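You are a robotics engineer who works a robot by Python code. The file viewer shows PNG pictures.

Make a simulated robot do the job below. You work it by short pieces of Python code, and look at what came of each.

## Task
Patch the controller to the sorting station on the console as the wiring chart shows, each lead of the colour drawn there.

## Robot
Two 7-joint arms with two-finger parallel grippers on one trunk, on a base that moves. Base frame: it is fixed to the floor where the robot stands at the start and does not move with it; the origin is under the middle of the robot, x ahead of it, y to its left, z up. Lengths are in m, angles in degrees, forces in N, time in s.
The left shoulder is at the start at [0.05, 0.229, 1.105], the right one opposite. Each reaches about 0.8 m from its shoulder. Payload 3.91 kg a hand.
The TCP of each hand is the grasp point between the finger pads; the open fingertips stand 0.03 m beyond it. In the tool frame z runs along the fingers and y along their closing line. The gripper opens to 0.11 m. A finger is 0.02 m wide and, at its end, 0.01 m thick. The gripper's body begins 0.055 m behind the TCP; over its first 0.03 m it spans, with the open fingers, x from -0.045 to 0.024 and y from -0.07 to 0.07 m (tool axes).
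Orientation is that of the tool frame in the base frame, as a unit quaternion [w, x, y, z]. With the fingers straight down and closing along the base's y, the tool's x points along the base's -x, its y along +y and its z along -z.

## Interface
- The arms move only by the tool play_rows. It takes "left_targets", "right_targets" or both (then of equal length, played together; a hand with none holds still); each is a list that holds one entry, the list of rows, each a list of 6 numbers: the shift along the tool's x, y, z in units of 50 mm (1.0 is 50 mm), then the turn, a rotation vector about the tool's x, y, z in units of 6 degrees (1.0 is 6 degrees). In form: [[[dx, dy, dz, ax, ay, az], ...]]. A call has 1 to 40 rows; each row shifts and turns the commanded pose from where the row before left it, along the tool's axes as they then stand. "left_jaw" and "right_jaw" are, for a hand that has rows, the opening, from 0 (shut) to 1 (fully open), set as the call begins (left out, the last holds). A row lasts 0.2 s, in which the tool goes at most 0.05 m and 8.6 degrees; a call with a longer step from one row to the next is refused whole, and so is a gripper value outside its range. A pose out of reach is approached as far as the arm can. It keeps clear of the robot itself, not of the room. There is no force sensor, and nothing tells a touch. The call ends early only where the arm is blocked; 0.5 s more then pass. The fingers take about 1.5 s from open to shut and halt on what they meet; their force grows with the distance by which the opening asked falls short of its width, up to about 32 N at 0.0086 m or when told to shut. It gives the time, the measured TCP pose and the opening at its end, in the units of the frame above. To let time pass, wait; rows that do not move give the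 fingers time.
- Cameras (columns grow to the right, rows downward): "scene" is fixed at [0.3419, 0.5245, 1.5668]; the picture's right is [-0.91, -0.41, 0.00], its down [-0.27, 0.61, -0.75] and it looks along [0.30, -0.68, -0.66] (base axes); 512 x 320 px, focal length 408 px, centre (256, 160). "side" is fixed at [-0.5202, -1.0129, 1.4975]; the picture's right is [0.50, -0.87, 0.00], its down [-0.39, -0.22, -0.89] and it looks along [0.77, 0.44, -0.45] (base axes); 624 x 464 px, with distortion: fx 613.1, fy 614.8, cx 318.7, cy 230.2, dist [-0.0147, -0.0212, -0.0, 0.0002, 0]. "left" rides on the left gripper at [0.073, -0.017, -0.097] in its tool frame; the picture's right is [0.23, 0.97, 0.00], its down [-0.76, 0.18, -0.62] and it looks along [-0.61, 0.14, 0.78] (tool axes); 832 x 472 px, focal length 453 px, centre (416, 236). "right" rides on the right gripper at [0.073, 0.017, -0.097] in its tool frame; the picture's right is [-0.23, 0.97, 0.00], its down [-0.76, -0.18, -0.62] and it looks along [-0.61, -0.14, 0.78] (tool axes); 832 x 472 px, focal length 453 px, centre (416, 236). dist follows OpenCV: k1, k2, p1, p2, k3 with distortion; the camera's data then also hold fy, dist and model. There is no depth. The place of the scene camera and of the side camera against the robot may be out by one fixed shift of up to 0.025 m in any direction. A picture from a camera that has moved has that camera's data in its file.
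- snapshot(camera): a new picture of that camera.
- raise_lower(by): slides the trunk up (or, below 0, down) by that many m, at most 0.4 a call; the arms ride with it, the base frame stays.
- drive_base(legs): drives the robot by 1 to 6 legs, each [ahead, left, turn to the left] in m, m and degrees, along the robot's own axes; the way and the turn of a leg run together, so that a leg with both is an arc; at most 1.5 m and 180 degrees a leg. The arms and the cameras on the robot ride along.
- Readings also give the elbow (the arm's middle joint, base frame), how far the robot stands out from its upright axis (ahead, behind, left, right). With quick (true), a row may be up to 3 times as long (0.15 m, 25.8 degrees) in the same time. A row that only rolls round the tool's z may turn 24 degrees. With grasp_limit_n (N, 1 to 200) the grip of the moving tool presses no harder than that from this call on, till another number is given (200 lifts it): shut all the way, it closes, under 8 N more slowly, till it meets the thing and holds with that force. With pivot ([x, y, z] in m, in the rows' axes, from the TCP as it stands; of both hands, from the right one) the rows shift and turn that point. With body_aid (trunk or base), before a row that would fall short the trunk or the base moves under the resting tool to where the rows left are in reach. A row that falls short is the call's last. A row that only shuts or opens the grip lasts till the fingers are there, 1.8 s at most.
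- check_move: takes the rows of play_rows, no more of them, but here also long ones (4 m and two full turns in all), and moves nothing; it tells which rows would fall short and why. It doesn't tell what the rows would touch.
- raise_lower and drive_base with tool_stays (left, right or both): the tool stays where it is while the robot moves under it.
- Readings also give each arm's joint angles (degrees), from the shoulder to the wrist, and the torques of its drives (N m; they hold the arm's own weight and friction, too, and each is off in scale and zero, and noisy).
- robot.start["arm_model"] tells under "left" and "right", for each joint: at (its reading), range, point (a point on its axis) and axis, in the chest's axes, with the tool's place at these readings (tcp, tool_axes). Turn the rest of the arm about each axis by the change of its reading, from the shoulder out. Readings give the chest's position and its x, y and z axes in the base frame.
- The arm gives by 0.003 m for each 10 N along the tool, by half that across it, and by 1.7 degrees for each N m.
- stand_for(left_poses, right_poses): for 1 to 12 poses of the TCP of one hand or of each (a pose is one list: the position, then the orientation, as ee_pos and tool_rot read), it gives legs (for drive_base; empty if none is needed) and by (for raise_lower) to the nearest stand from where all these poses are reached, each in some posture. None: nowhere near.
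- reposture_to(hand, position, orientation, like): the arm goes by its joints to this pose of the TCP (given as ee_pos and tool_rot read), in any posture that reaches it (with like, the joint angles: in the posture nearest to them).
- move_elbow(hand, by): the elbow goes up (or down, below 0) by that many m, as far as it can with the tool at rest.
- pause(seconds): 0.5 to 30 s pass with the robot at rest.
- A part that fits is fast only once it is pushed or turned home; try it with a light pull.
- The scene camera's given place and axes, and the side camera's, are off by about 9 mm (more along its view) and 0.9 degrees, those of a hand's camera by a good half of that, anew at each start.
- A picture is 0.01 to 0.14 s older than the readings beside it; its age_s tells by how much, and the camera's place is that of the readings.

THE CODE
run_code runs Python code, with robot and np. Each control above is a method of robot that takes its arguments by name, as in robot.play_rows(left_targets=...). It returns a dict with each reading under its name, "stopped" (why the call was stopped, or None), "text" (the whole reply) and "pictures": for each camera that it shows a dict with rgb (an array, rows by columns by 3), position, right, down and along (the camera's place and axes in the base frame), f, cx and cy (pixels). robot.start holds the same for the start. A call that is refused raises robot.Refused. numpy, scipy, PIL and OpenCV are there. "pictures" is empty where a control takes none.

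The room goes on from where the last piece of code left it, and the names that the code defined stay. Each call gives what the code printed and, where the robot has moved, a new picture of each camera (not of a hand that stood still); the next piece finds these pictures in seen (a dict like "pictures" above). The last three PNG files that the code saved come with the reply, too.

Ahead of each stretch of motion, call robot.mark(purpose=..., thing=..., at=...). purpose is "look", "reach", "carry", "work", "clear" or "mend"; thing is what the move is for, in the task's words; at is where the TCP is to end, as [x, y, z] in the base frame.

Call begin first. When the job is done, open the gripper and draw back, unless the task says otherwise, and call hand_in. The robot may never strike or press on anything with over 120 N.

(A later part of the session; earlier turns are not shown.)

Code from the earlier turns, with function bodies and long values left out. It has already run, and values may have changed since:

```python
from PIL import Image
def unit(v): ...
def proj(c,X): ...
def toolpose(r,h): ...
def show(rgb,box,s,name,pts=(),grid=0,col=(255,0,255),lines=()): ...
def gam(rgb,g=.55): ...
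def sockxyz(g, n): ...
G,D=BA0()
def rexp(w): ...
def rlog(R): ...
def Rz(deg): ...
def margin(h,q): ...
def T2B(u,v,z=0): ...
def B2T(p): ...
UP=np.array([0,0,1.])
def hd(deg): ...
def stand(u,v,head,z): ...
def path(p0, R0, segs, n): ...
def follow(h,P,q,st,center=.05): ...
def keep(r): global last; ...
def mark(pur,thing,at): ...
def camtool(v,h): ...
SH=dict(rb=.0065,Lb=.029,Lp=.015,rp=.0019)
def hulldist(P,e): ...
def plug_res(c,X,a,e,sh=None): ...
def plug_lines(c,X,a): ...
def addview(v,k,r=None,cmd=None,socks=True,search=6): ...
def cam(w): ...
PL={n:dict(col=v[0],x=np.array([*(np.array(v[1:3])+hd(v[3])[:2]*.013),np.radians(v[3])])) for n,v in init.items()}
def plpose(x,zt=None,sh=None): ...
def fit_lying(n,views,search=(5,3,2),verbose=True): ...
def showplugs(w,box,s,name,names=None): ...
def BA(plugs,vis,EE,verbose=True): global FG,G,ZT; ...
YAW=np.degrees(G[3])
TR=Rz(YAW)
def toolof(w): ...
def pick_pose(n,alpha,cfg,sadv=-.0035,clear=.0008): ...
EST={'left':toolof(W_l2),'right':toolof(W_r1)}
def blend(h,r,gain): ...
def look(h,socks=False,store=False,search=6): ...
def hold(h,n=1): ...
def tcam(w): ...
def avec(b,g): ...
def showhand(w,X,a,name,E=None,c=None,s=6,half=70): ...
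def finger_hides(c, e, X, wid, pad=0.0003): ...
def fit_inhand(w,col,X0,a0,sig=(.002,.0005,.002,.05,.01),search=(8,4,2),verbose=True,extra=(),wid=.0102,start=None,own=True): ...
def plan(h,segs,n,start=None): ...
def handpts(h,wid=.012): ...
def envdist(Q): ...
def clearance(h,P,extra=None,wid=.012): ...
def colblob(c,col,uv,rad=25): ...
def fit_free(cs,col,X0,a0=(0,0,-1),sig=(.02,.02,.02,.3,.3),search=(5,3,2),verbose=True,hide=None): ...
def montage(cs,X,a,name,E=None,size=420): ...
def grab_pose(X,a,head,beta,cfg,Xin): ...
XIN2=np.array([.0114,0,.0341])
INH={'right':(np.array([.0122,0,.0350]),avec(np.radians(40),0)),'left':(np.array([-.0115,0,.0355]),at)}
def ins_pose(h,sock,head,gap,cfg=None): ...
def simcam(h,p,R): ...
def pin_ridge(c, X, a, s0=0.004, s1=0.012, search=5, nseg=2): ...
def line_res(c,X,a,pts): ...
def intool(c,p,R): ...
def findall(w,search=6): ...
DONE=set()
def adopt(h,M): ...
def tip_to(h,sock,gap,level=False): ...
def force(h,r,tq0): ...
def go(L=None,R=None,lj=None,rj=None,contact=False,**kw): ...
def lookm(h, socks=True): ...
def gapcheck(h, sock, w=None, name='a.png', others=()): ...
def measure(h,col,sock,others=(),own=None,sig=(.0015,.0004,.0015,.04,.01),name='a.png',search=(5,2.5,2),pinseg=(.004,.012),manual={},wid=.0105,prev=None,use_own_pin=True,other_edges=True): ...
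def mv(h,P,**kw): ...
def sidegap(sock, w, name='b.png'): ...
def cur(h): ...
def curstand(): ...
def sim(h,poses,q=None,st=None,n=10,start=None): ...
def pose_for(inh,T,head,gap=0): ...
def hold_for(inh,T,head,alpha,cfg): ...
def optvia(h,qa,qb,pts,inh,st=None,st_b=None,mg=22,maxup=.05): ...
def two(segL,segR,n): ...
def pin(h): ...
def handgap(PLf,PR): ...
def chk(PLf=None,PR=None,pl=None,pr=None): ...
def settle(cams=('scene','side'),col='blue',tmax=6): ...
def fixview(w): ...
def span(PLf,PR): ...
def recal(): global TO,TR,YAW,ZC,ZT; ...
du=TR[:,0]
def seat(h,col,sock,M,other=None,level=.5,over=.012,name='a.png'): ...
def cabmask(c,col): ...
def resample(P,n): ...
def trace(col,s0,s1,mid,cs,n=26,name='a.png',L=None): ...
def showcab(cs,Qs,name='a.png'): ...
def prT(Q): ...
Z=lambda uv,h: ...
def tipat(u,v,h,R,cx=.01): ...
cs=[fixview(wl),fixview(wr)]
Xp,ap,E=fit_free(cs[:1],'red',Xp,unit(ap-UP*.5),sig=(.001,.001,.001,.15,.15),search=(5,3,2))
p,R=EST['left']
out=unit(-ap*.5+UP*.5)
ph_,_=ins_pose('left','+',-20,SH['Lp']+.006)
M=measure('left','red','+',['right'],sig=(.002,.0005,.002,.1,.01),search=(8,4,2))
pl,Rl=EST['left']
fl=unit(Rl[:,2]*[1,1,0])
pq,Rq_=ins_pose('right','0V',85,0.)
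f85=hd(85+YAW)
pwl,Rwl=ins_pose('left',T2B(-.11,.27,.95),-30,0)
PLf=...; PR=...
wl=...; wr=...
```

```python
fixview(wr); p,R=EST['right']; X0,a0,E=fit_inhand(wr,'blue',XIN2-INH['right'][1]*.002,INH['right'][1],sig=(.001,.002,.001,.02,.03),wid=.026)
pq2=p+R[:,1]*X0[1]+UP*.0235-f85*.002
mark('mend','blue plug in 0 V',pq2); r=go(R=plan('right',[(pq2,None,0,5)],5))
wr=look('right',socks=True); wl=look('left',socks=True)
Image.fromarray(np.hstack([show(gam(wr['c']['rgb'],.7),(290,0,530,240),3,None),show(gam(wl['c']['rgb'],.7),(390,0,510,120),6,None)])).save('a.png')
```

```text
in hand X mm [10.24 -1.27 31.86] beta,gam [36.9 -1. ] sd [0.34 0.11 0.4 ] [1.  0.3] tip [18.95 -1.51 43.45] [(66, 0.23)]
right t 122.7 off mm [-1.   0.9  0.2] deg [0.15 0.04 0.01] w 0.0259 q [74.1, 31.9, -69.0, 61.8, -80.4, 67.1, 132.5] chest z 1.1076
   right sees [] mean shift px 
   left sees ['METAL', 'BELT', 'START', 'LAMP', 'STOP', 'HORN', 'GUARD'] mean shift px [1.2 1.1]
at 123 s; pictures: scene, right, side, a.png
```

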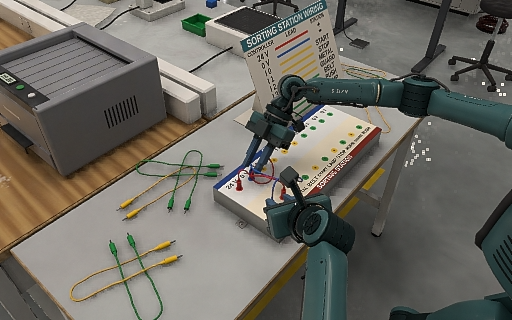

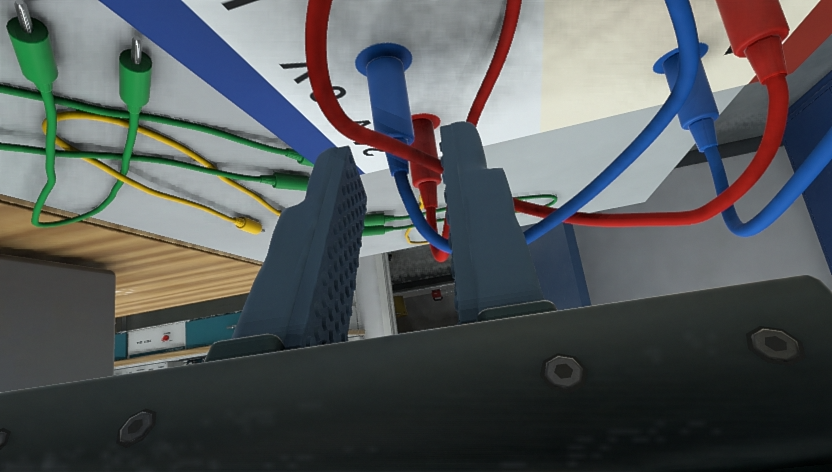

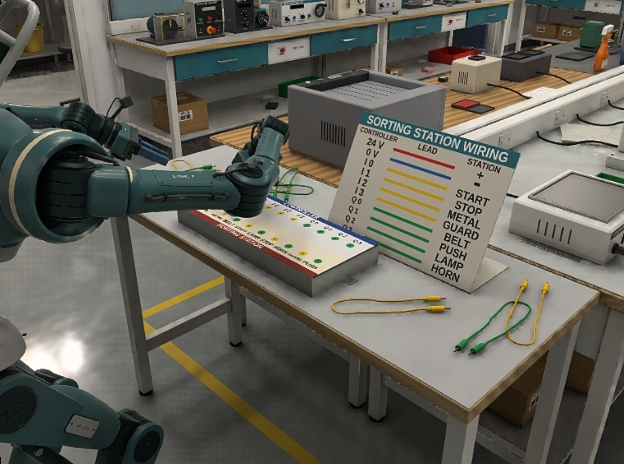

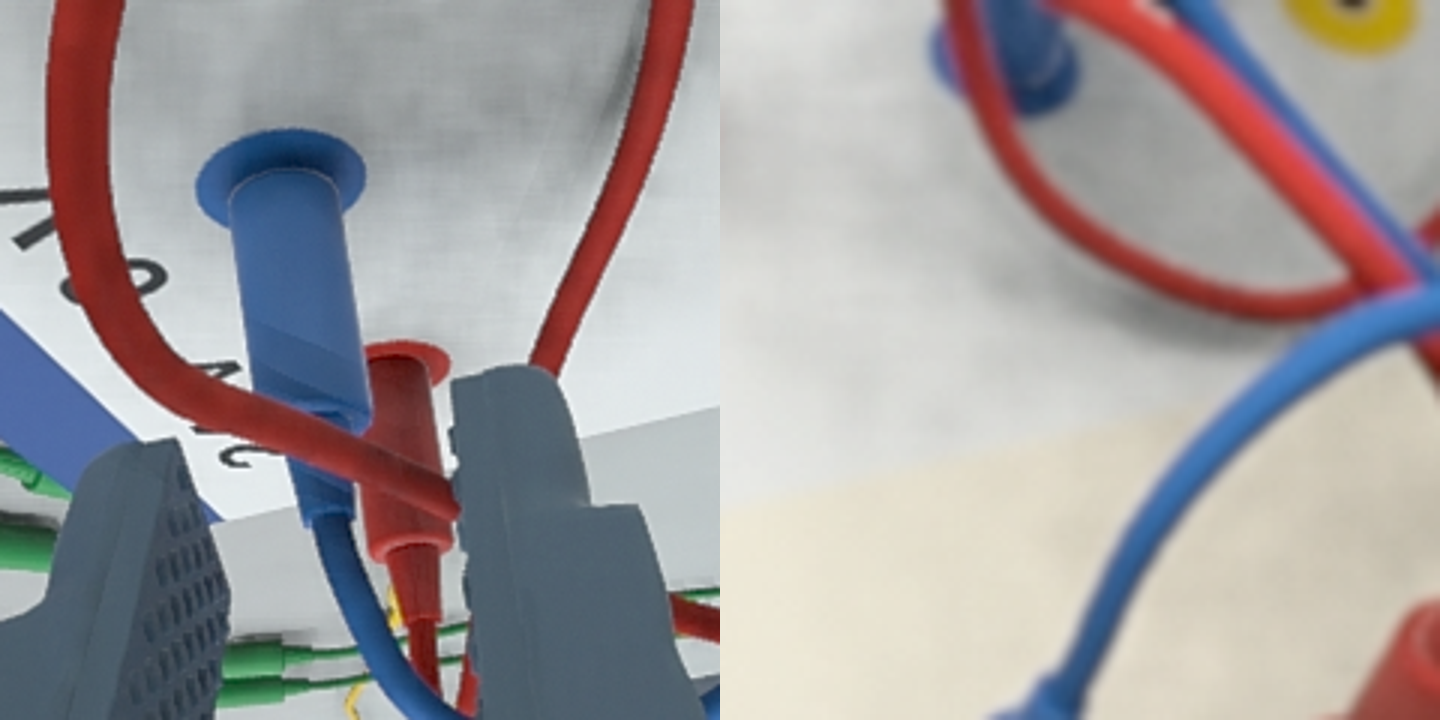

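```python
ws=look('scene'); wi=look('side'); CS=[fixview(wr),fixview(wl),cam(ws)]
p,R=EST['right']
def fingerlines(c,p,R,wid):
    L=[]
    for s in(-1,1):
        y=s*(wid/2+.001); L.append(proj(c,p+np.array([[.01,y,-.04],[.01,y,.03],[-.01,y,.03],[-.01,y,-.04]])@R.T))
    return L
a=show(gam(CS[2]['rgb'],.7),(225,140,305,205),14,None,grid=10); b=show(gam(CS[2]['rgb'],.7),(225,140,305,205),14,None,grid=10,lines=fingerlines(CS[2],p,R,.026),col=(0,255,255))
Image.fromarray(np.vstack([a,b])).resize((900,1462)).save('a.png')
show(gam(CS[1]['rgb'],.7),(350,0,620,140),4,'b.png',grid=20,lines=fingerlines(CS[1],p,R,.026),col=(0,255,255));
```

```text
at 123 s; pictures: a.png, b.png
```

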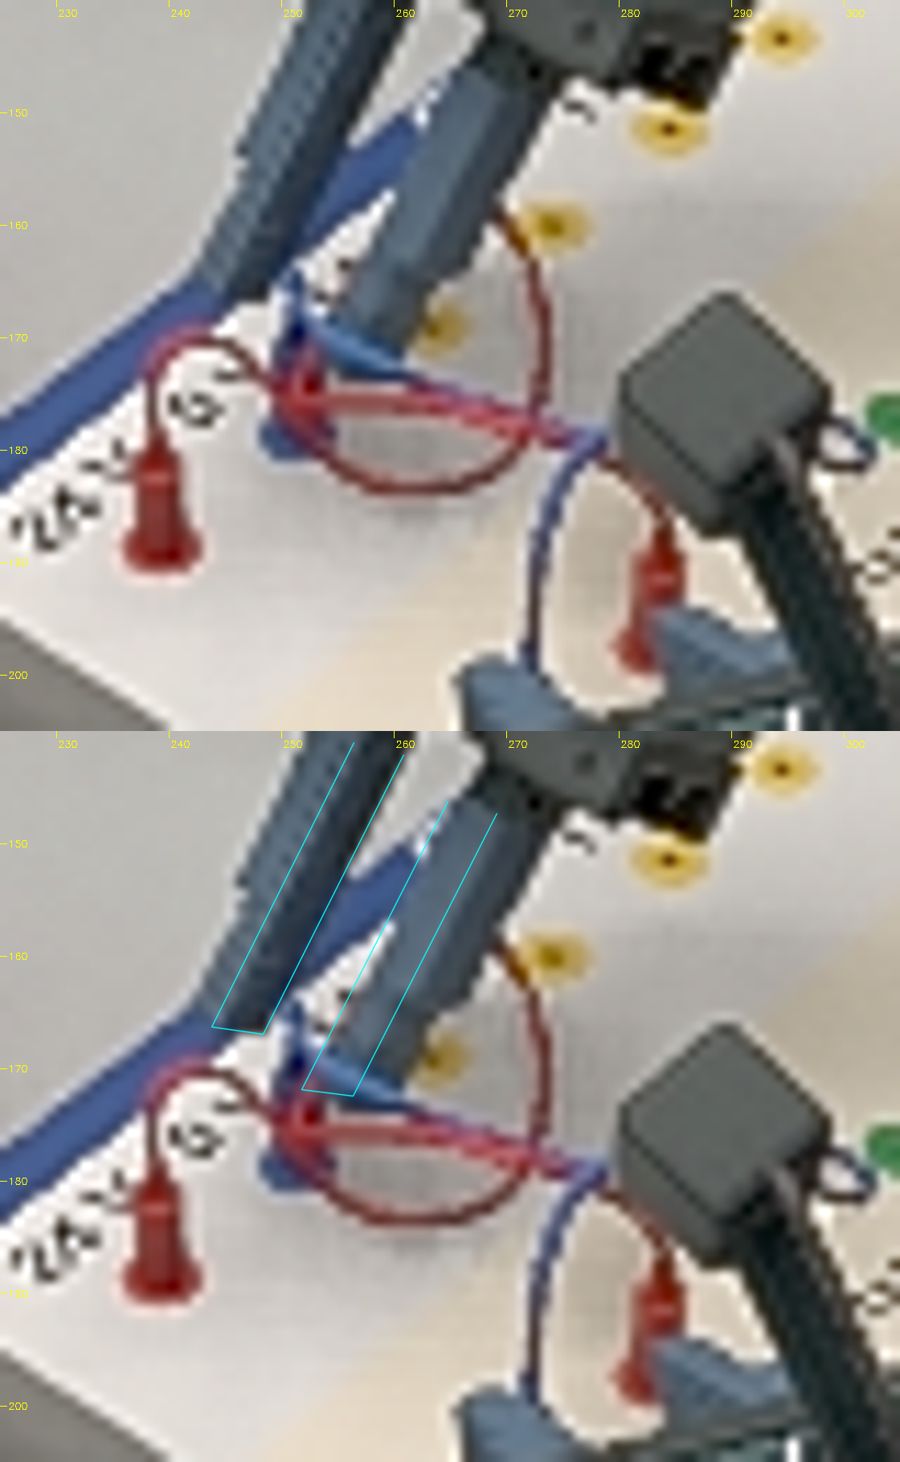

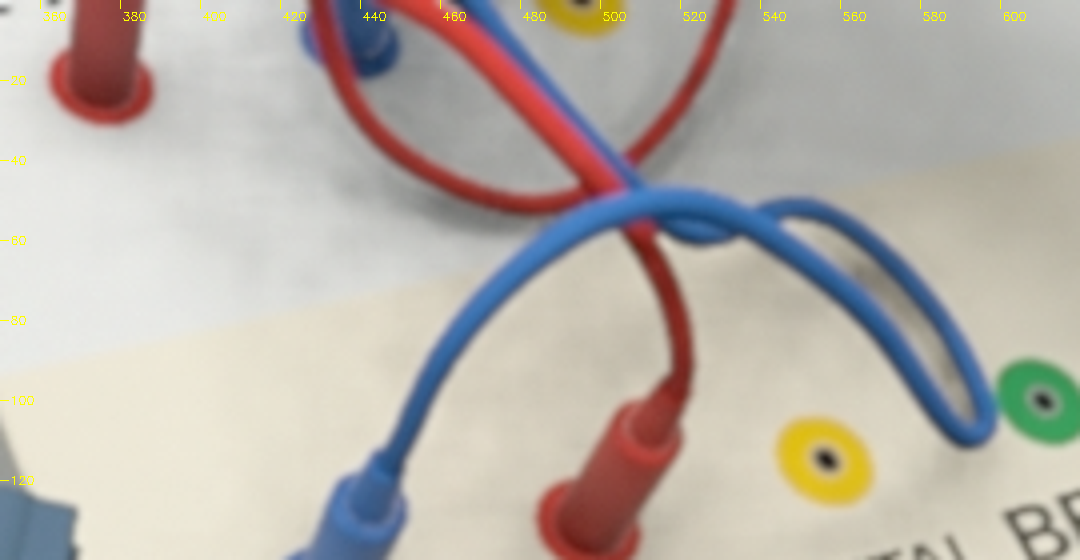

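```python
p,R=EST['right']; pd=p-UP*.0215+f85*.001
mark('mend','blue plug in 0 V',pd); r=go(R=plan('right',[(p-du*.003,None,0,2),(pd-du*.003,None,1,6)],6),rj=.024)
wr=look('right',socks=True); wl=look('left',socks=True); ws=look('scene')
Image.fromarray(np.hstack([show(gam(wr['c']['rgb'],.7),(300,60,520,280),2,None),show(gam(wl['c']['rgb'],.7),(380,0,490,110),4,None),show(gam(ws['c']['rgb'],.7),(230,150,285,205),8,None)])).save('a.png')
```

```text
right t 124.4 off mm [-0.5 -0.2  0.2] deg [0.23 0.05 0.19] w 0.0237 q [72.0, 31.9, -69.4, 62.1, -80.8, 65.1, 131.6] chest z 1.1076
   right sees [] mean shift px 
   left sees ['METAL', 'BELT', 'START', 'LAMP', 'STOP', 'HORN', 'GUARD'] mean shift px [1.2 1. ]
at 124 s; pictures: scene, right, side, a.png
```

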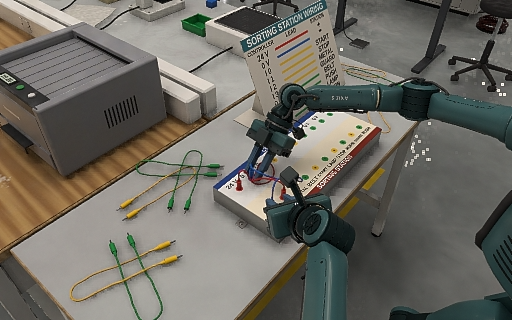

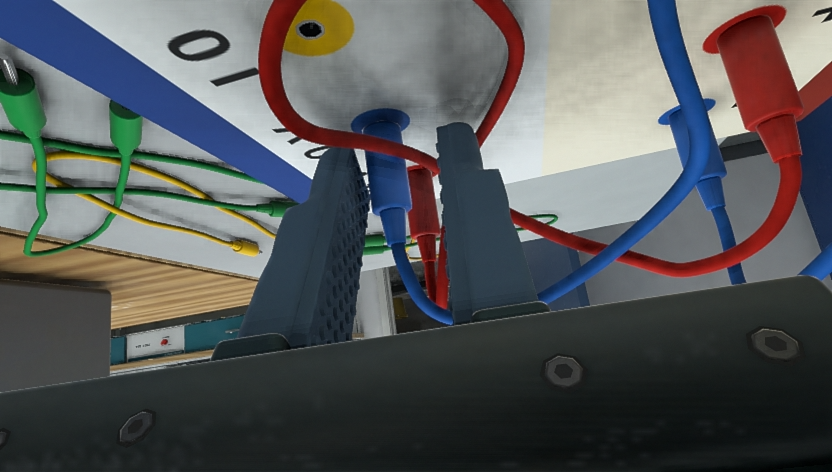

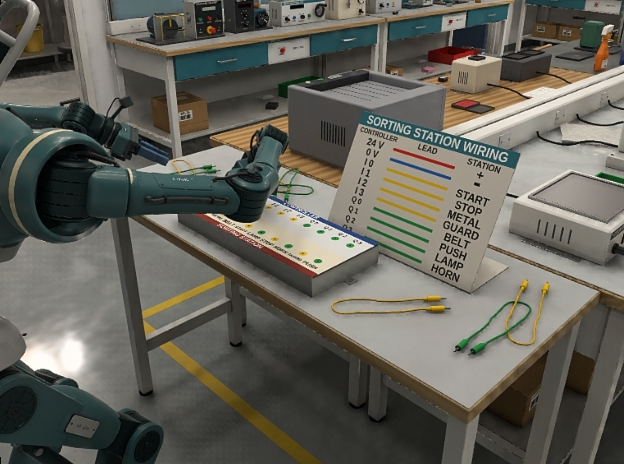

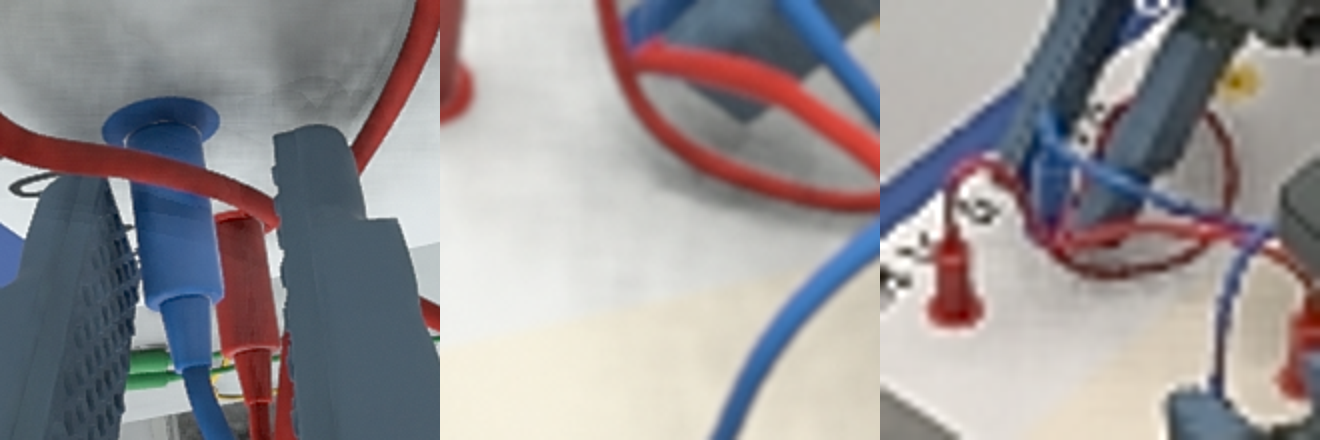

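```python
X0,a0,E=fit_inhand(wr,'blue',XIN2+[0,-.003,0],INH['right'][1],sig=(.001,.002,.001,.02,.03),wid=.024)
p,R=EST['right']; pc=p+R[:,1]*(X0[1]+.0015)
mark('mend','blue plug in 0 V',pc-UP*.002)
r=go(R=plan('right',[(pc,None,0,2)],4),rj=0,contact=True); tq0=np.array(r['right_joint torques']); z0=r['right_ee_pos'][2]
ims=[show(gam(look('right')['c']['rgb'],.6),(330,70,470,240),3,None)]
r=go(R=plan('right',[(pc-UP*.013,None,0,4)],5),contact=True); print('drop',z0-r['right_ee_pos'][2],force('right',r,tq0))
ims.append(show(gam(look('right')['c']['rgb'],.6),(330,70,470,240),3,None)); z1=r['right_ee_pos'][2]
mark('work','light pull on the blue plug in 0 V',pc)
r=go(R=plan('right',[(pc-UP*min(.003,max(0,z0-z1))+UP*.0015,None,0,3)],3),contact=True); print('rise',r['right_ee_pos'][2]-z1,force('right',r,tq0))
ims.append(show(gam(look('right')['c']['rgb'],.6),(330,70,470,240),3,None)); Image.fromarray(np.hstack(ims)).save('a.png')
```

```text
in hand X mm [10.26 -3.96 34.91] beta,gam [38.1 -1.2] sd [0.34 0.12 0.42] [1.  0.3] tip [19.21 -4.26 46.32] [(65, 0.28)]
right t 125.2 off mm [-2.9  0.1  0.1] deg [0.23 0.18 0.34] w 0.0121 q [72.2, 31.4, -69.3, 60.8, -80.6, 65.5, 130.8] chest z 1.1076
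right t 126.4 off mm [-1.   0.4 11.5] deg [ 0.97 -0.58  0.12] w 0.0117 q [71.5, 31.4, -68.9, 60.6, -80.2, 64.5, 129.9] chest z 1.1079
drop 0.0016000000000000458 [ -2.6  -0.5 -14. ]
right t 127.3 off mm [-0.9  1.6 -1.9] deg [0.17 0.32 0.21] w 0.012 q [72.1, 31.3, -69.3, 60.8, -80.6, 65.4, 130.8] chest z 1.1069
rise -0.0004999999999999449 [-4.5 -2.6  4.6]
at 127 s; pictures: scene, right, side, a.png
```

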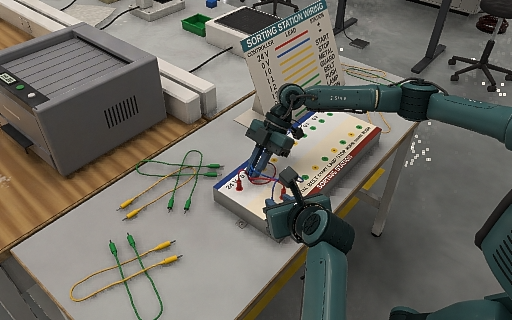

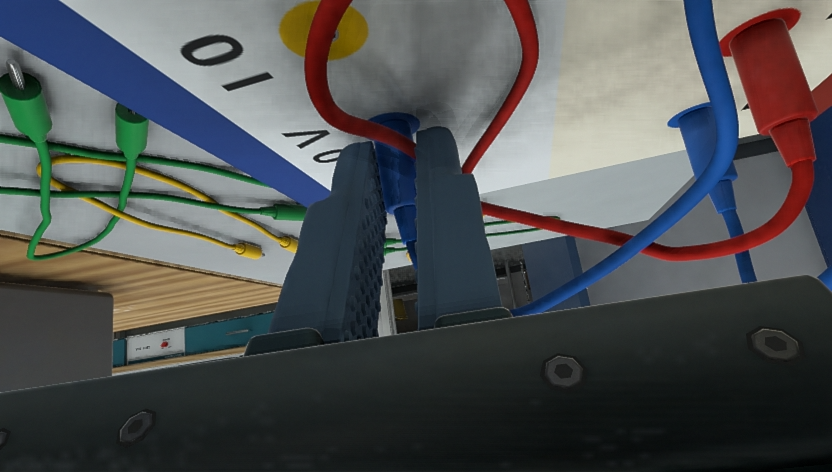

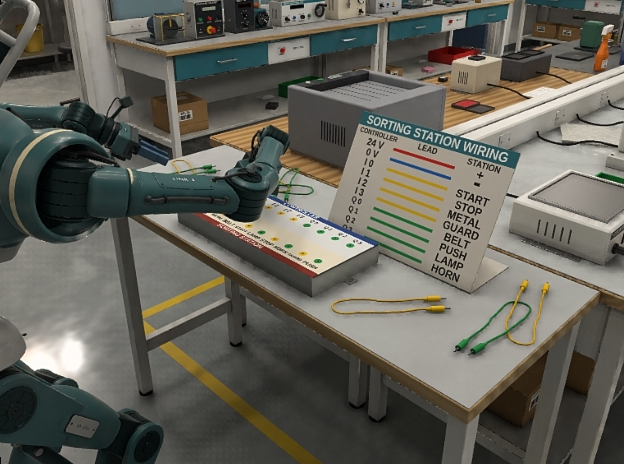

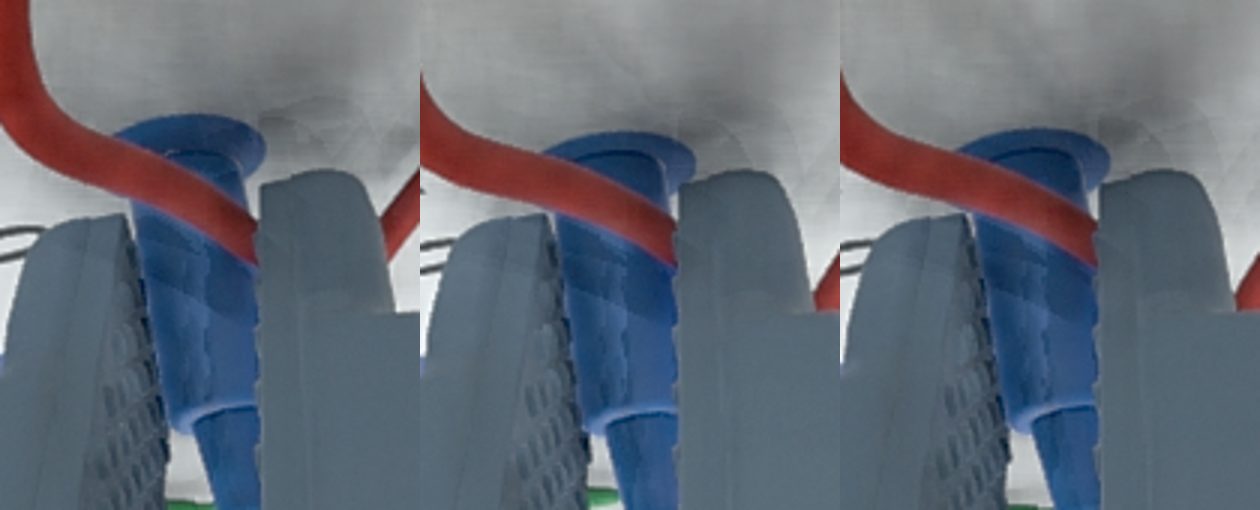

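```python
pr,Rr=EST['right']; pv,Rv=ins_pose('right',T2B(.03,.0,.945),85,0)
P=plan('right',[(pr-UP*.0015,None,0,2),(pr-Rr[:,2]*.06-f85*.02,None,2,11),(pv,Rv,8,17)],17)
if chk(None,P):
    mark('clear','blue plug in 0 V',pv); r=go(R=P,rj=.024)
    WS=[look('right',socks=True),look('left',socks=True),look('scene')]; CS=[fixview(w) for w in WS]
    L=lambda c:sum([plug_lines(c,sockxyz(G,n),-UP)[:1] for n in DONE],[])
    show(gam(CS[2]['rgb'],.7),(225,135,325,215),8,'a.png',grid=10)
    show(gam(CS[1]['rgb'],.8),(340,0,680,180),4,'b.png',lines=L(CS[1]),col=(0,255,255))
```

```text
right 17 rows {('finger', 'console'): (4.4, 2)}
hands apart 0.127
every row is in reach
right t 131.4 off mm [-1.   1.  -0.8] deg [ 0.2   0.17 -0.21] w 0.0236 q [75.7, 54.5, -63.0, 74.5, -72.1, 78.8, 127.7] chest z 1.1071
   right sees ['I0', 'I1', 'METAL'] mean shift px [-3.  -0.4]
   left sees ['METAL', 'BELT', 'START', 'LAMP', 'STOP', 'HORN', 'GUARD'] mean shift px [2.  1.2]
at 131 s; pictures: scene, right, side, a.png, b.png
```

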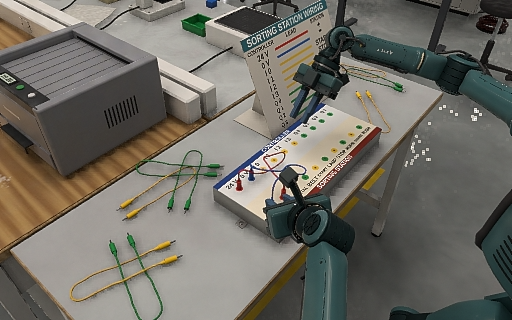

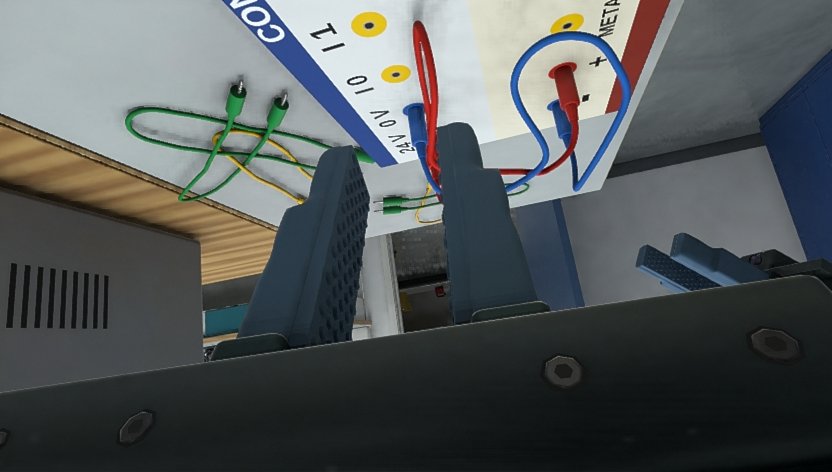

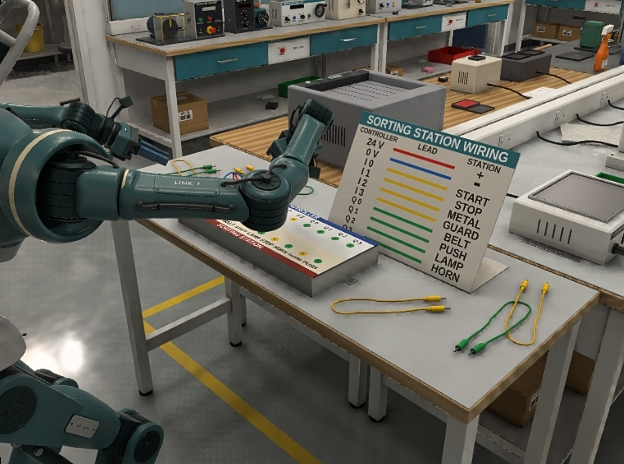

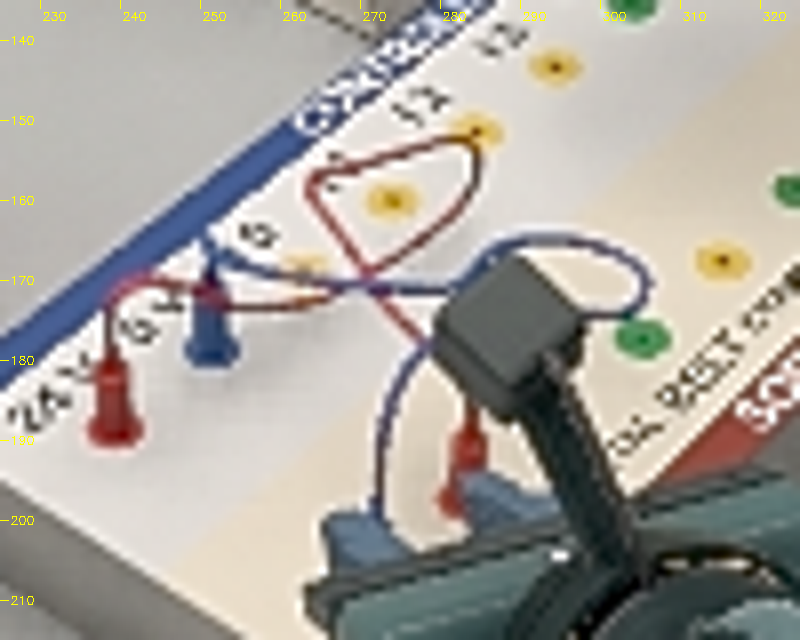

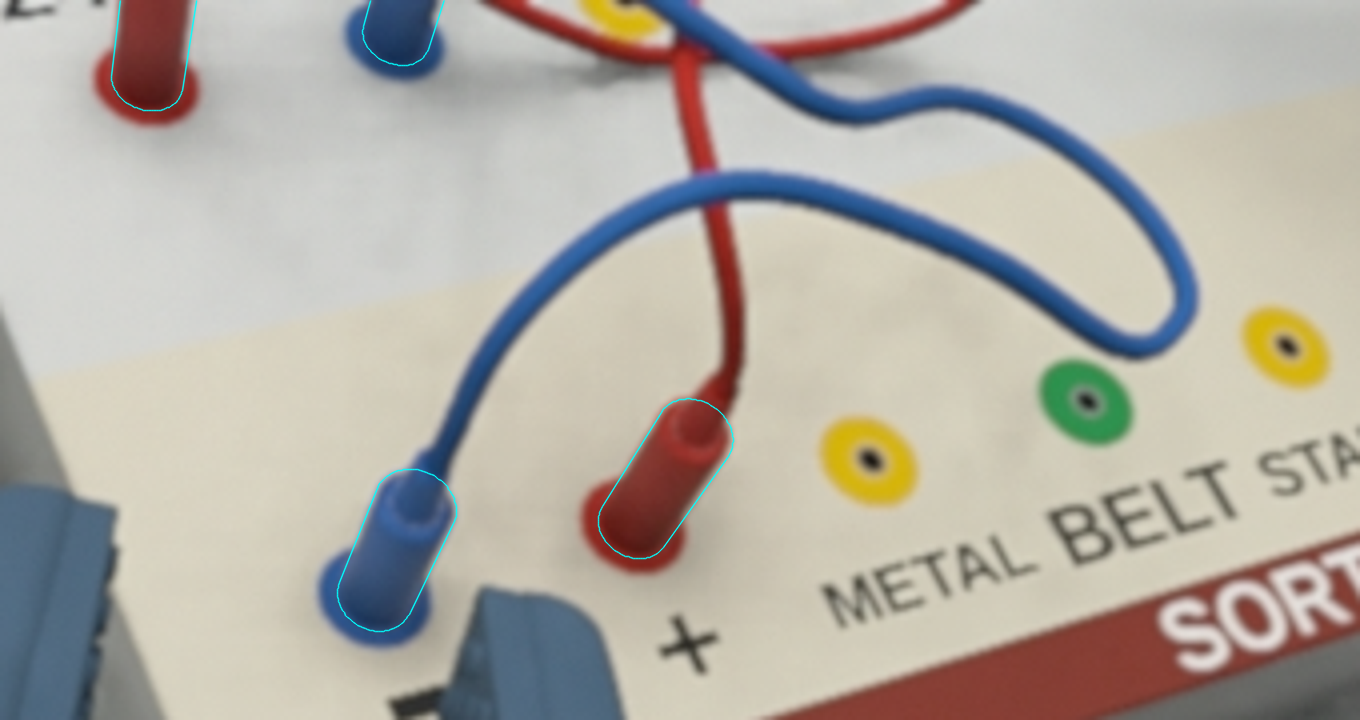

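```python
EST['right']=toolof(WS[0]); EST['left']=toolof(WS[1])
def hang_pose(inh,T,head,roll):
    # the insertion pose, rolled about the table's u axis so that the plug's back points left
    p,R=pose_for(inh,np.zeros(3),head); R=rexp(-TR[:,0]*np.radians(roll))@R; return np.asarray(T)-R@inh[0],R
def ride(pose,st0,st1): return st1[0]+st1[1]@st0[1].T@(pose[0]-st0[0]),st1[1]@st0[1].T@pose[1]
def quiet(h,poses,st,q=None,start=None):
    q=cur(h) if q is None else q; p0,R0=start or ride(EST[h],curstand(),st); out=[]
    for ps in poses:
        Q,E=follow(h,path(p0,R0,[(ps[0],ps[1],0,8)],8),q,st,center=.08); q=Q[-1]; p0,R0=ps[:2]; out.append((np.degrees(q).round().astype(int).tolist(),round(float(E.max()),3),round(min(margin(h,x) for x in Q))))
    return out
pg,Rg=pick_pose('YL1a',28,1,clear=.0002); X,a=plpose(PL['YL1a']['x']); inh=(Rg.T@(X-pg),Rg.T@a); inr=(XIN2,avec(np.radians(40),0))
print(B2T(curstand()[0]),B2T(X))
for u,v,hh,z in[(-.45,.15,5,1.105),(-.45,.15,15,1.105),(-.42,.1,10,1.105),(-.45,.15,5,1.04)]:
    st=stand(u,v,hh,z); print(u,v,hh,z)
    for o in quiet('left',[(pg,Rg),hang_pose(inh,T2B(.08,.57,1.24),-30,70),hang_pose(inh,T2B(-.03,.29,1.33),-30,60),pose_for(inh,T2B(-.075,.22,.96),-30),pose_for(inh,'START',-30,.1),pose_for(inh,'START',-30)],st): print('   L',o)
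    for o in quiet('right',[pose_for(inr,T2B(-.02,.33,.95),80),pose_for(inr,'I0',82),pose_for(inr,T2B(-.0,-.13,.93),82)],st): print('   R',o)
```

```text
[-0.5987  0.1225  1.1071] [0.0442 0.4244 0.8062]
-0.45 0.15 5 1.105
   L ([74, 41, -82, 62, -71, 87, 79], 0.0, 26)
   L ([64, 77, -43, 85, -11, 37, -17], 0.0, 28)
   L ([109, 67, -65, 128, -114, 31, 100], 0.0, 16)
   L ([77, 48, -87, 144, -159, 72, 75], 0.069, 0)
   L ([93, 1, -100, 121, -155, 81, 97], 0.062, 0)
   L ([95, -7, -121, 115, -164, 75, 117], 0.009, 0)
   R ([58, 0, -49, 97, -124, 89, 172], 0.052, 0)
   R ([41, 30, -35, 100, -107, 82, 147], 0.007, 0)
   R ([36, 77, -27, 104, -64, 79, 123], 0.0, 25)
-0.45 0.15 15 1.105
   L ([77, 21, -84, 44, -72, 91, 72], 0.0, 24)
   L ([66, 53, -33, 76, -37, 43, -3], 0.0, 25)
   L ([110, 55, -71, 121, -116, 24, 100], 0.0, 23)
   L ([78, 37, -87, 143, -156, 67, 70], 0.0, 0)
   L ([90, -6, -97, 115, -156, 75, 90], 0.0, 1)
   L ([92, -13, -118, 109, -164, 68, 111], 0.014, 0)
   R ([46, 0, -33, 107, -135, 102, 172], 0.068, 0)
   R ([28, 37, -19, 110, -108, 86, 149], 0.003, 0)
   R ([-24, 70, 40, 110, -69, 88, 125], 0.0, 22)
-0.42 0.1 10 1.105
   L ([76, 40, -84, 60, -71, 89, 73], 0.0, 26)
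   L ([67, 72, -42, 76, -15, 47, -15], 0.0, 26)
   L ([109, 73, -66, 127, -94, 25, 82], 0.0, 17)
   L ([73, 61, -83, 144, -156, 61, 67], 0.107, 0)
   L ([87, 6, -97, 131, -159, 84, 90], 0.105, 0)
   L ([101, -8, -126, 124, -164, 76, 125], 0.026, 0)
   R ([46, -14, -38, 99, -144, 101, 172], 0.06, 0)
   R ([33, 25, -28, 110, -117, 88, 154], 0.004, 0)
   R ([-8, 76, 18, 119, -68, 77, 133], 0.0, 17)
-0.45 0.15 5 1.04
   L ([82, 43, -84, 66, -68, 92, 84], 0.0, 23)
   L ([79, 74, -47, 81, -25, 40, -1], 0.0, 24)
   L ([120, 61, -67, 118, -101, 36, 91], 0.0, 26)
   L ([97, 48, -86, 144, -139, 71, 79], 0.058, 0)
   L ([106, 2, -95, 122, -142, 78, 98], 0.058, 0)
   L ([99, -3, -110, 120, -157, 77, 109], 0.0, 7)
   R ([125, 9, -115, 95, -53, 32, 172], 0.059, 0)
   R ([116, 40, -128, 102, -44, 34, 135], 0.0, 3)
   R ([107, 82, -96, 102, -52, 78, 122], 0.0, 22)
at 131 s; pictures: none, as the robot has not moved
```

```python
def drive(legs,stays=None):
    st0=curstand(); a=dict(legs=[[float(v) for v in l] for l in legs])
    if stays: a['tool_stays']=stays
    r=keep(robot.drive_base(**a)); st1=curstand()
    for h in EST:
        pm,Rm=toolpose(r,h); v=robot.snapshot(camera=h)['pictures'][h]; p1,R1=camtool(v,h); EST[h]=((pm+p1)/2,rexp(rlog(Rm@R1.T)/2)@R1)
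    print('t',r['clock'],'stand T',B2T(st1[0]).round(3),'heading',round(r['robot x, y, heading'][2]-YAW,1),'L',B2T(EST['left'][0]).round(3),'R',B2T(EST['right'][0]).round(3),r['right_joint angles'],r['stands out'])
    return r
def leg_to(u,v,head):
    x,y,th=last['robot x, y, heading']; d=Rz(th).T@(T2B(u,v)-[x,y,0]); dt=head+YAW-th
    if abs(dt)>.5:
        a=np.radians(dt); V=np.array([[np.sin(a),-(1-np.cos(a))],[1-np.cos(a),np.sin(a)]])/a; d[:2]=np.linalg.solve(V,d[:2])
    return [round(float(d[0]),4),round(float(d[1]),4),round(float(dt),2)]
HOME=(-.599,.1225,15.6)
pg,Rg=pick_pose('YL1a',25,1,clear=.0002); pre=pg-Rg[:,2]*.07+UP*.005
mark('reach','yellow lead for I0, first plug',pre)
r=drive([[.16,0,0]],'right')
P=plan('left',[(pre+UP*.04,Rg,0,14),(pre,None,9,16)],16)
if chk(P,None):
    r=go(L=P,lj=.032); w=look('left'); showplugs(w,(200,0,632,260),2,'a.png',['YL1a','YL1b']); fit_lying('YL1a',[w],search=(10,5,2))
```

```text
t 135.1 stand T [-0.447  0.164  1.106] heading 15.6 L [0.025 0.322 0.978] R [ 0.024 -0.011  0.978] [65.6, 84.1, -60.1, 114.4, -64.4, 67.3, 136.6] [0.536, 0.295, 0.485, 0.598]
left 29 rows {}
hands apart 0.27
every row is in reach
left t 141.3 off mm [ 0.8 -0.7  0.1] deg [ 0.08 -0.31  0.09] w 0.0324 q [82.9, 21.0, -79.5, 44.8, -76.3, 97.3, 75.4] chest z 1.1048
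YL1a [0.7003 0.1182] -129.4 moved [-0.3  1.4] [(100, 0.57)]
at 141 s; pictures: scene, left, side, a.png
```

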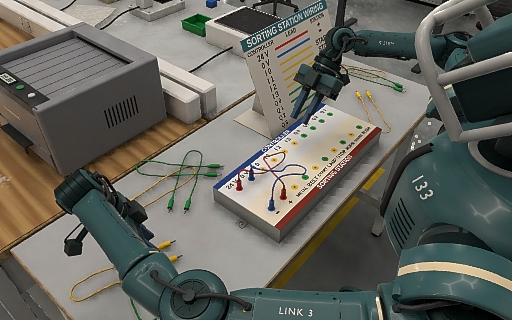

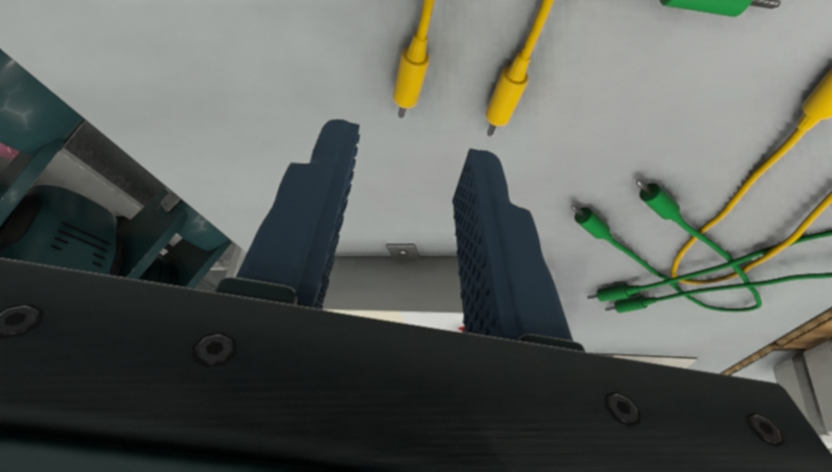

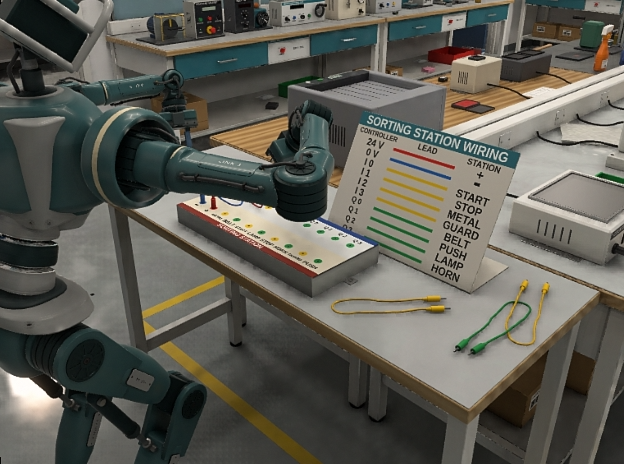

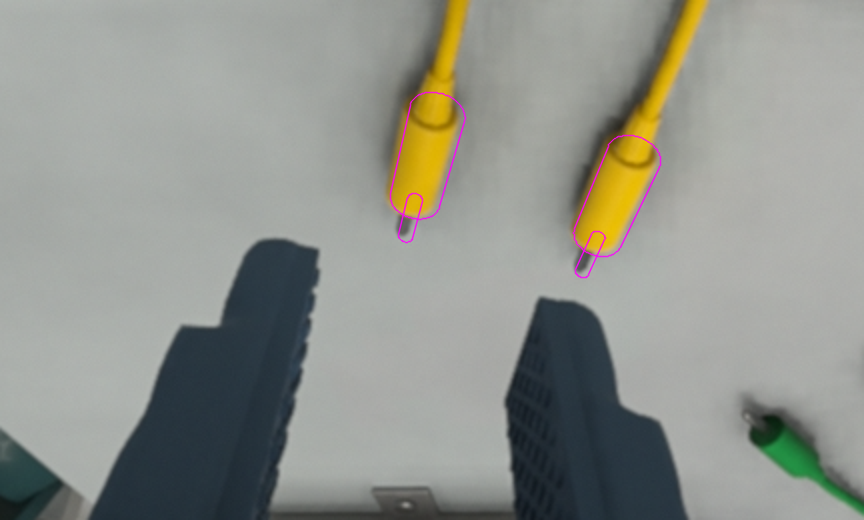

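```python
def pick(h,n,alpha,cfg,wid=.032,clear=.0002,sadv=-.0035):
    col=PL[n]['col']; pg,Rg=pick_pose(n,alpha,cfg,clear=clear,sadv=sadv); X,a=plpose(PL[n]['x']); X0,a0=Rg.T@(X-pg),Rg.T@a
    P=plan(h,[(pg+UP*.012,Rg,0,6),(pg,None,3,8)],9); r=mv(h,P)
    w=look(h); X1,a1,E=fit_inhand(w,col,X0,a0,sig=(.001,.003,.001,.015,.05),wid=wid); im0=showhand(w,X1,a1,None,E[0],half=80,s=3)
    if np.linalg.norm(X1-X0)>.005 or len(E[0])<30: Image.fromarray(im0).save('a.png'); print('not as planned',X0); return False
    r=go(**{'L' if h=='left' else 'R':hold(h),'lj' if h=='left' else 'rj':0})
    w=look(h); X2,a2,E=fit_inhand(w,col,X1*[1,0,1]+[0,-.0005 if h=='left' else .0005,0],a0,sig=(.0007,.0004,.0007,.015,.01))
    Image.fromarray(np.hstack([im0,showhand(w,X2,a2,None,E[0],half=80,s=3)])).save('a.png'); INH[h]=(X2,a2)
    return .009<r[h+'_width']<.0115
if pick('left','YL1a',25,1):
    p1,R1=hang_pose(INH['left'],T2B(.08,.55,1.25),-30,70); p0,R0=EST['left']
    P=plan('left',[(np.r_[p0[:2],p1[2]],None,0,24),(None,R1,2,22),(p1,None,2,18)],24)
    if chk(P,None,pin('left')):
        mark('carry','yellow lead for I0',p1); r=go(L=P)
```

```text
left t 143.2 off mm [ 0.1 -0.8 -0.4] deg [-0.01  0.15 -0.02] w 0.0324 q [76.0, 21.4, -80.9, 49.6, -77.8, 90.0, 77.3] chest z 1.1048
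in hand X mm [-12.28   0.14  35.44] beta,gam [-61.9   0.5] sd [0.26 0.05 0.36] [0.4 0.1] tip [-25.07   0.26  42.27] [(98, 0.23)]
left t 144.0 off mm [ 0.1 -0.3 -0.3] deg [-0.01  0.1  -0.01] w 0.0107 q [76.0, 21.4, -80.9, 49.6, -77.8, 90.0, 77.3] chest z 1.1048
in hand X mm [-12.75  -0.26  35.57] beta,gam [-63.9  -0.7] sd [0.36 0.12 0.52] [0.5 0.4] tip [-25.77  -0.45  41.95] [(19, 0.21)]
left 30 rows {('finger', 'table'): (0.1, 0), ('pin', 'table'): (4.4, 0)}
hands apart 0.399
every row is in reach
left t 150.4 off mm [-1.8  1.6  0.1] deg [-0.06  0.08 -0.05] w 0.0108 q [61.9, 50.3, -27.6, 84.7, -48.5, 37.4, 7.0] chest z 1.1079
at 150 s; pictures: scene, left, side, a.png
```

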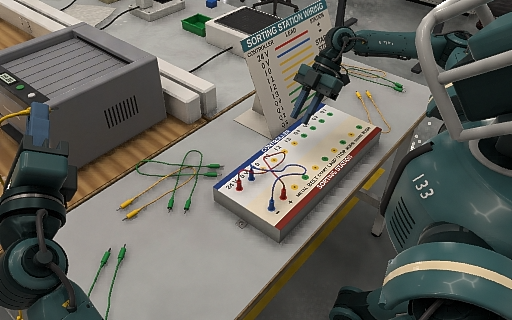

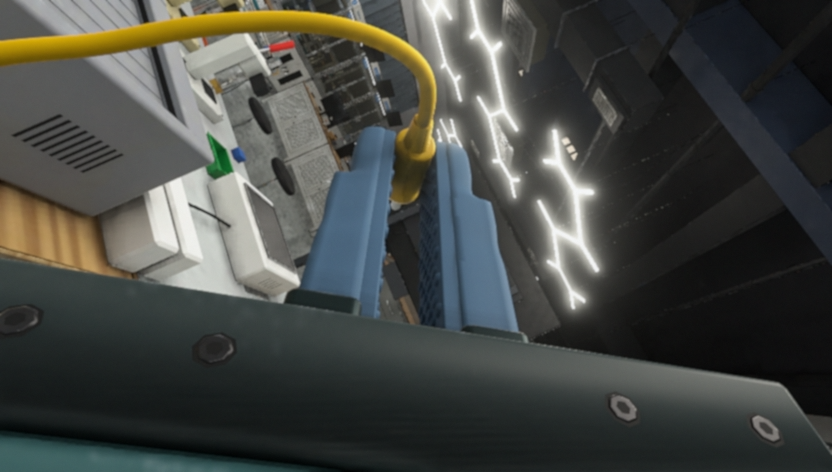

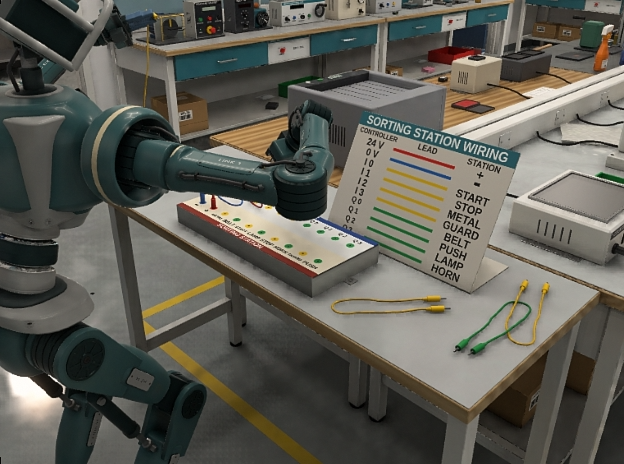

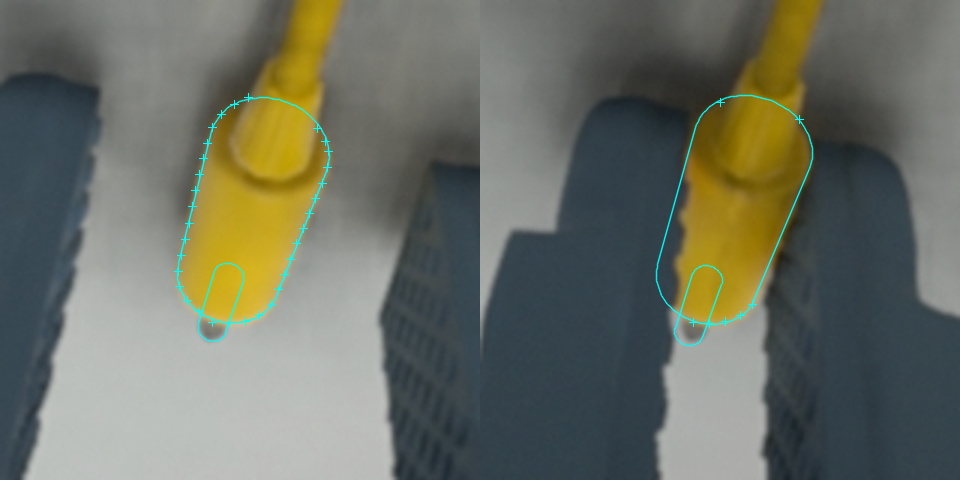

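```python
wr=look('right',socks=True); ws=look('scene')
show(gam(wr['c']['rgb'],.8),(250,100,600,340),3,'a.png'); show(gam(ws['c']['rgb'],.8),(0,200,200,320),5,'b.png');
```

```text
right sees ['I0', 'I1', 'METAL'] mean shift px [0.6 0.6]
at 153 s; pictures: a.png, b.png
```

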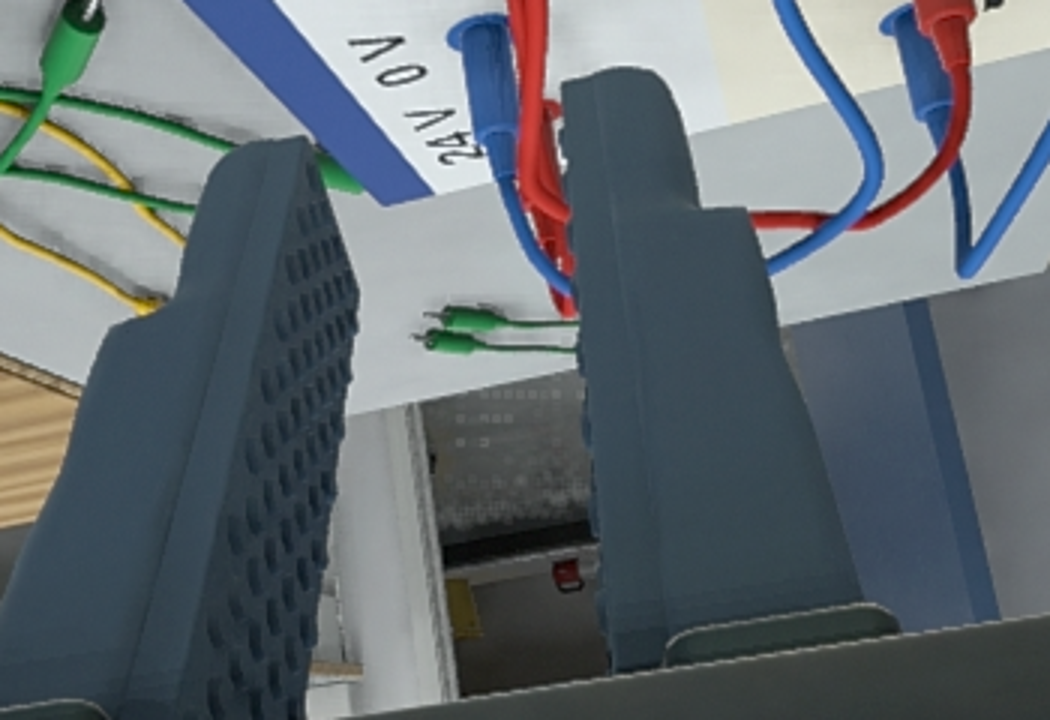

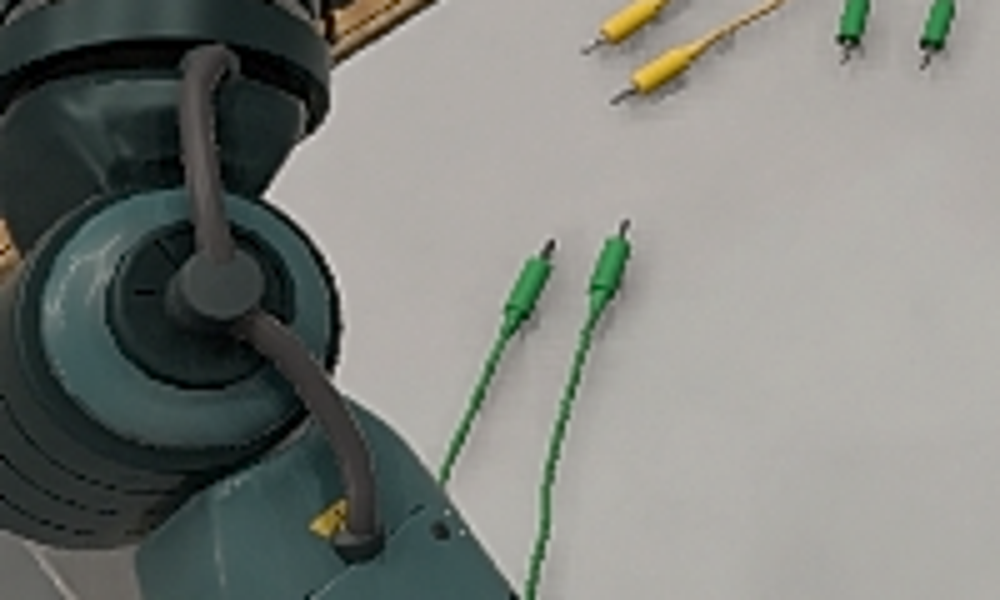

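```python
p1,R1=hang_pose(INH['left'],T2B(-.02,.28,1.335),-30,65)
mark('carry','yellow lead for I0',p1)
r=drive([leg_to(*HOME)],'right')
P=plan('left',[(p1,R1,0,13)],13)
if chk(P,None):
    r=go(L=P); keep(robot.pause(seconds=2.))
```

```text
t 156.8 stand T [-0.594  0.122  1.106] heading 15.6 L [-0.091  0.538  1.246] R [ 0.024 -0.011  0.978] [73.8, 55.6, -60.7, 77.2, -73.0, 79.0, 129.2] [0.629, 0.295, 0.531, 0.542]
left 13 rows {}
hands apart 0.389
every row is in reach
left t 160.1 off mm [0.7 1.4 0.3] deg [ 0.05 -0.16 -0.1 ] w 0.0107 q [100.5, 36.2, -70.9, 89.3, -97.5, 12.6, 69.3] chest z 1.1058
at 162 s; pictures: scene, left, side
```

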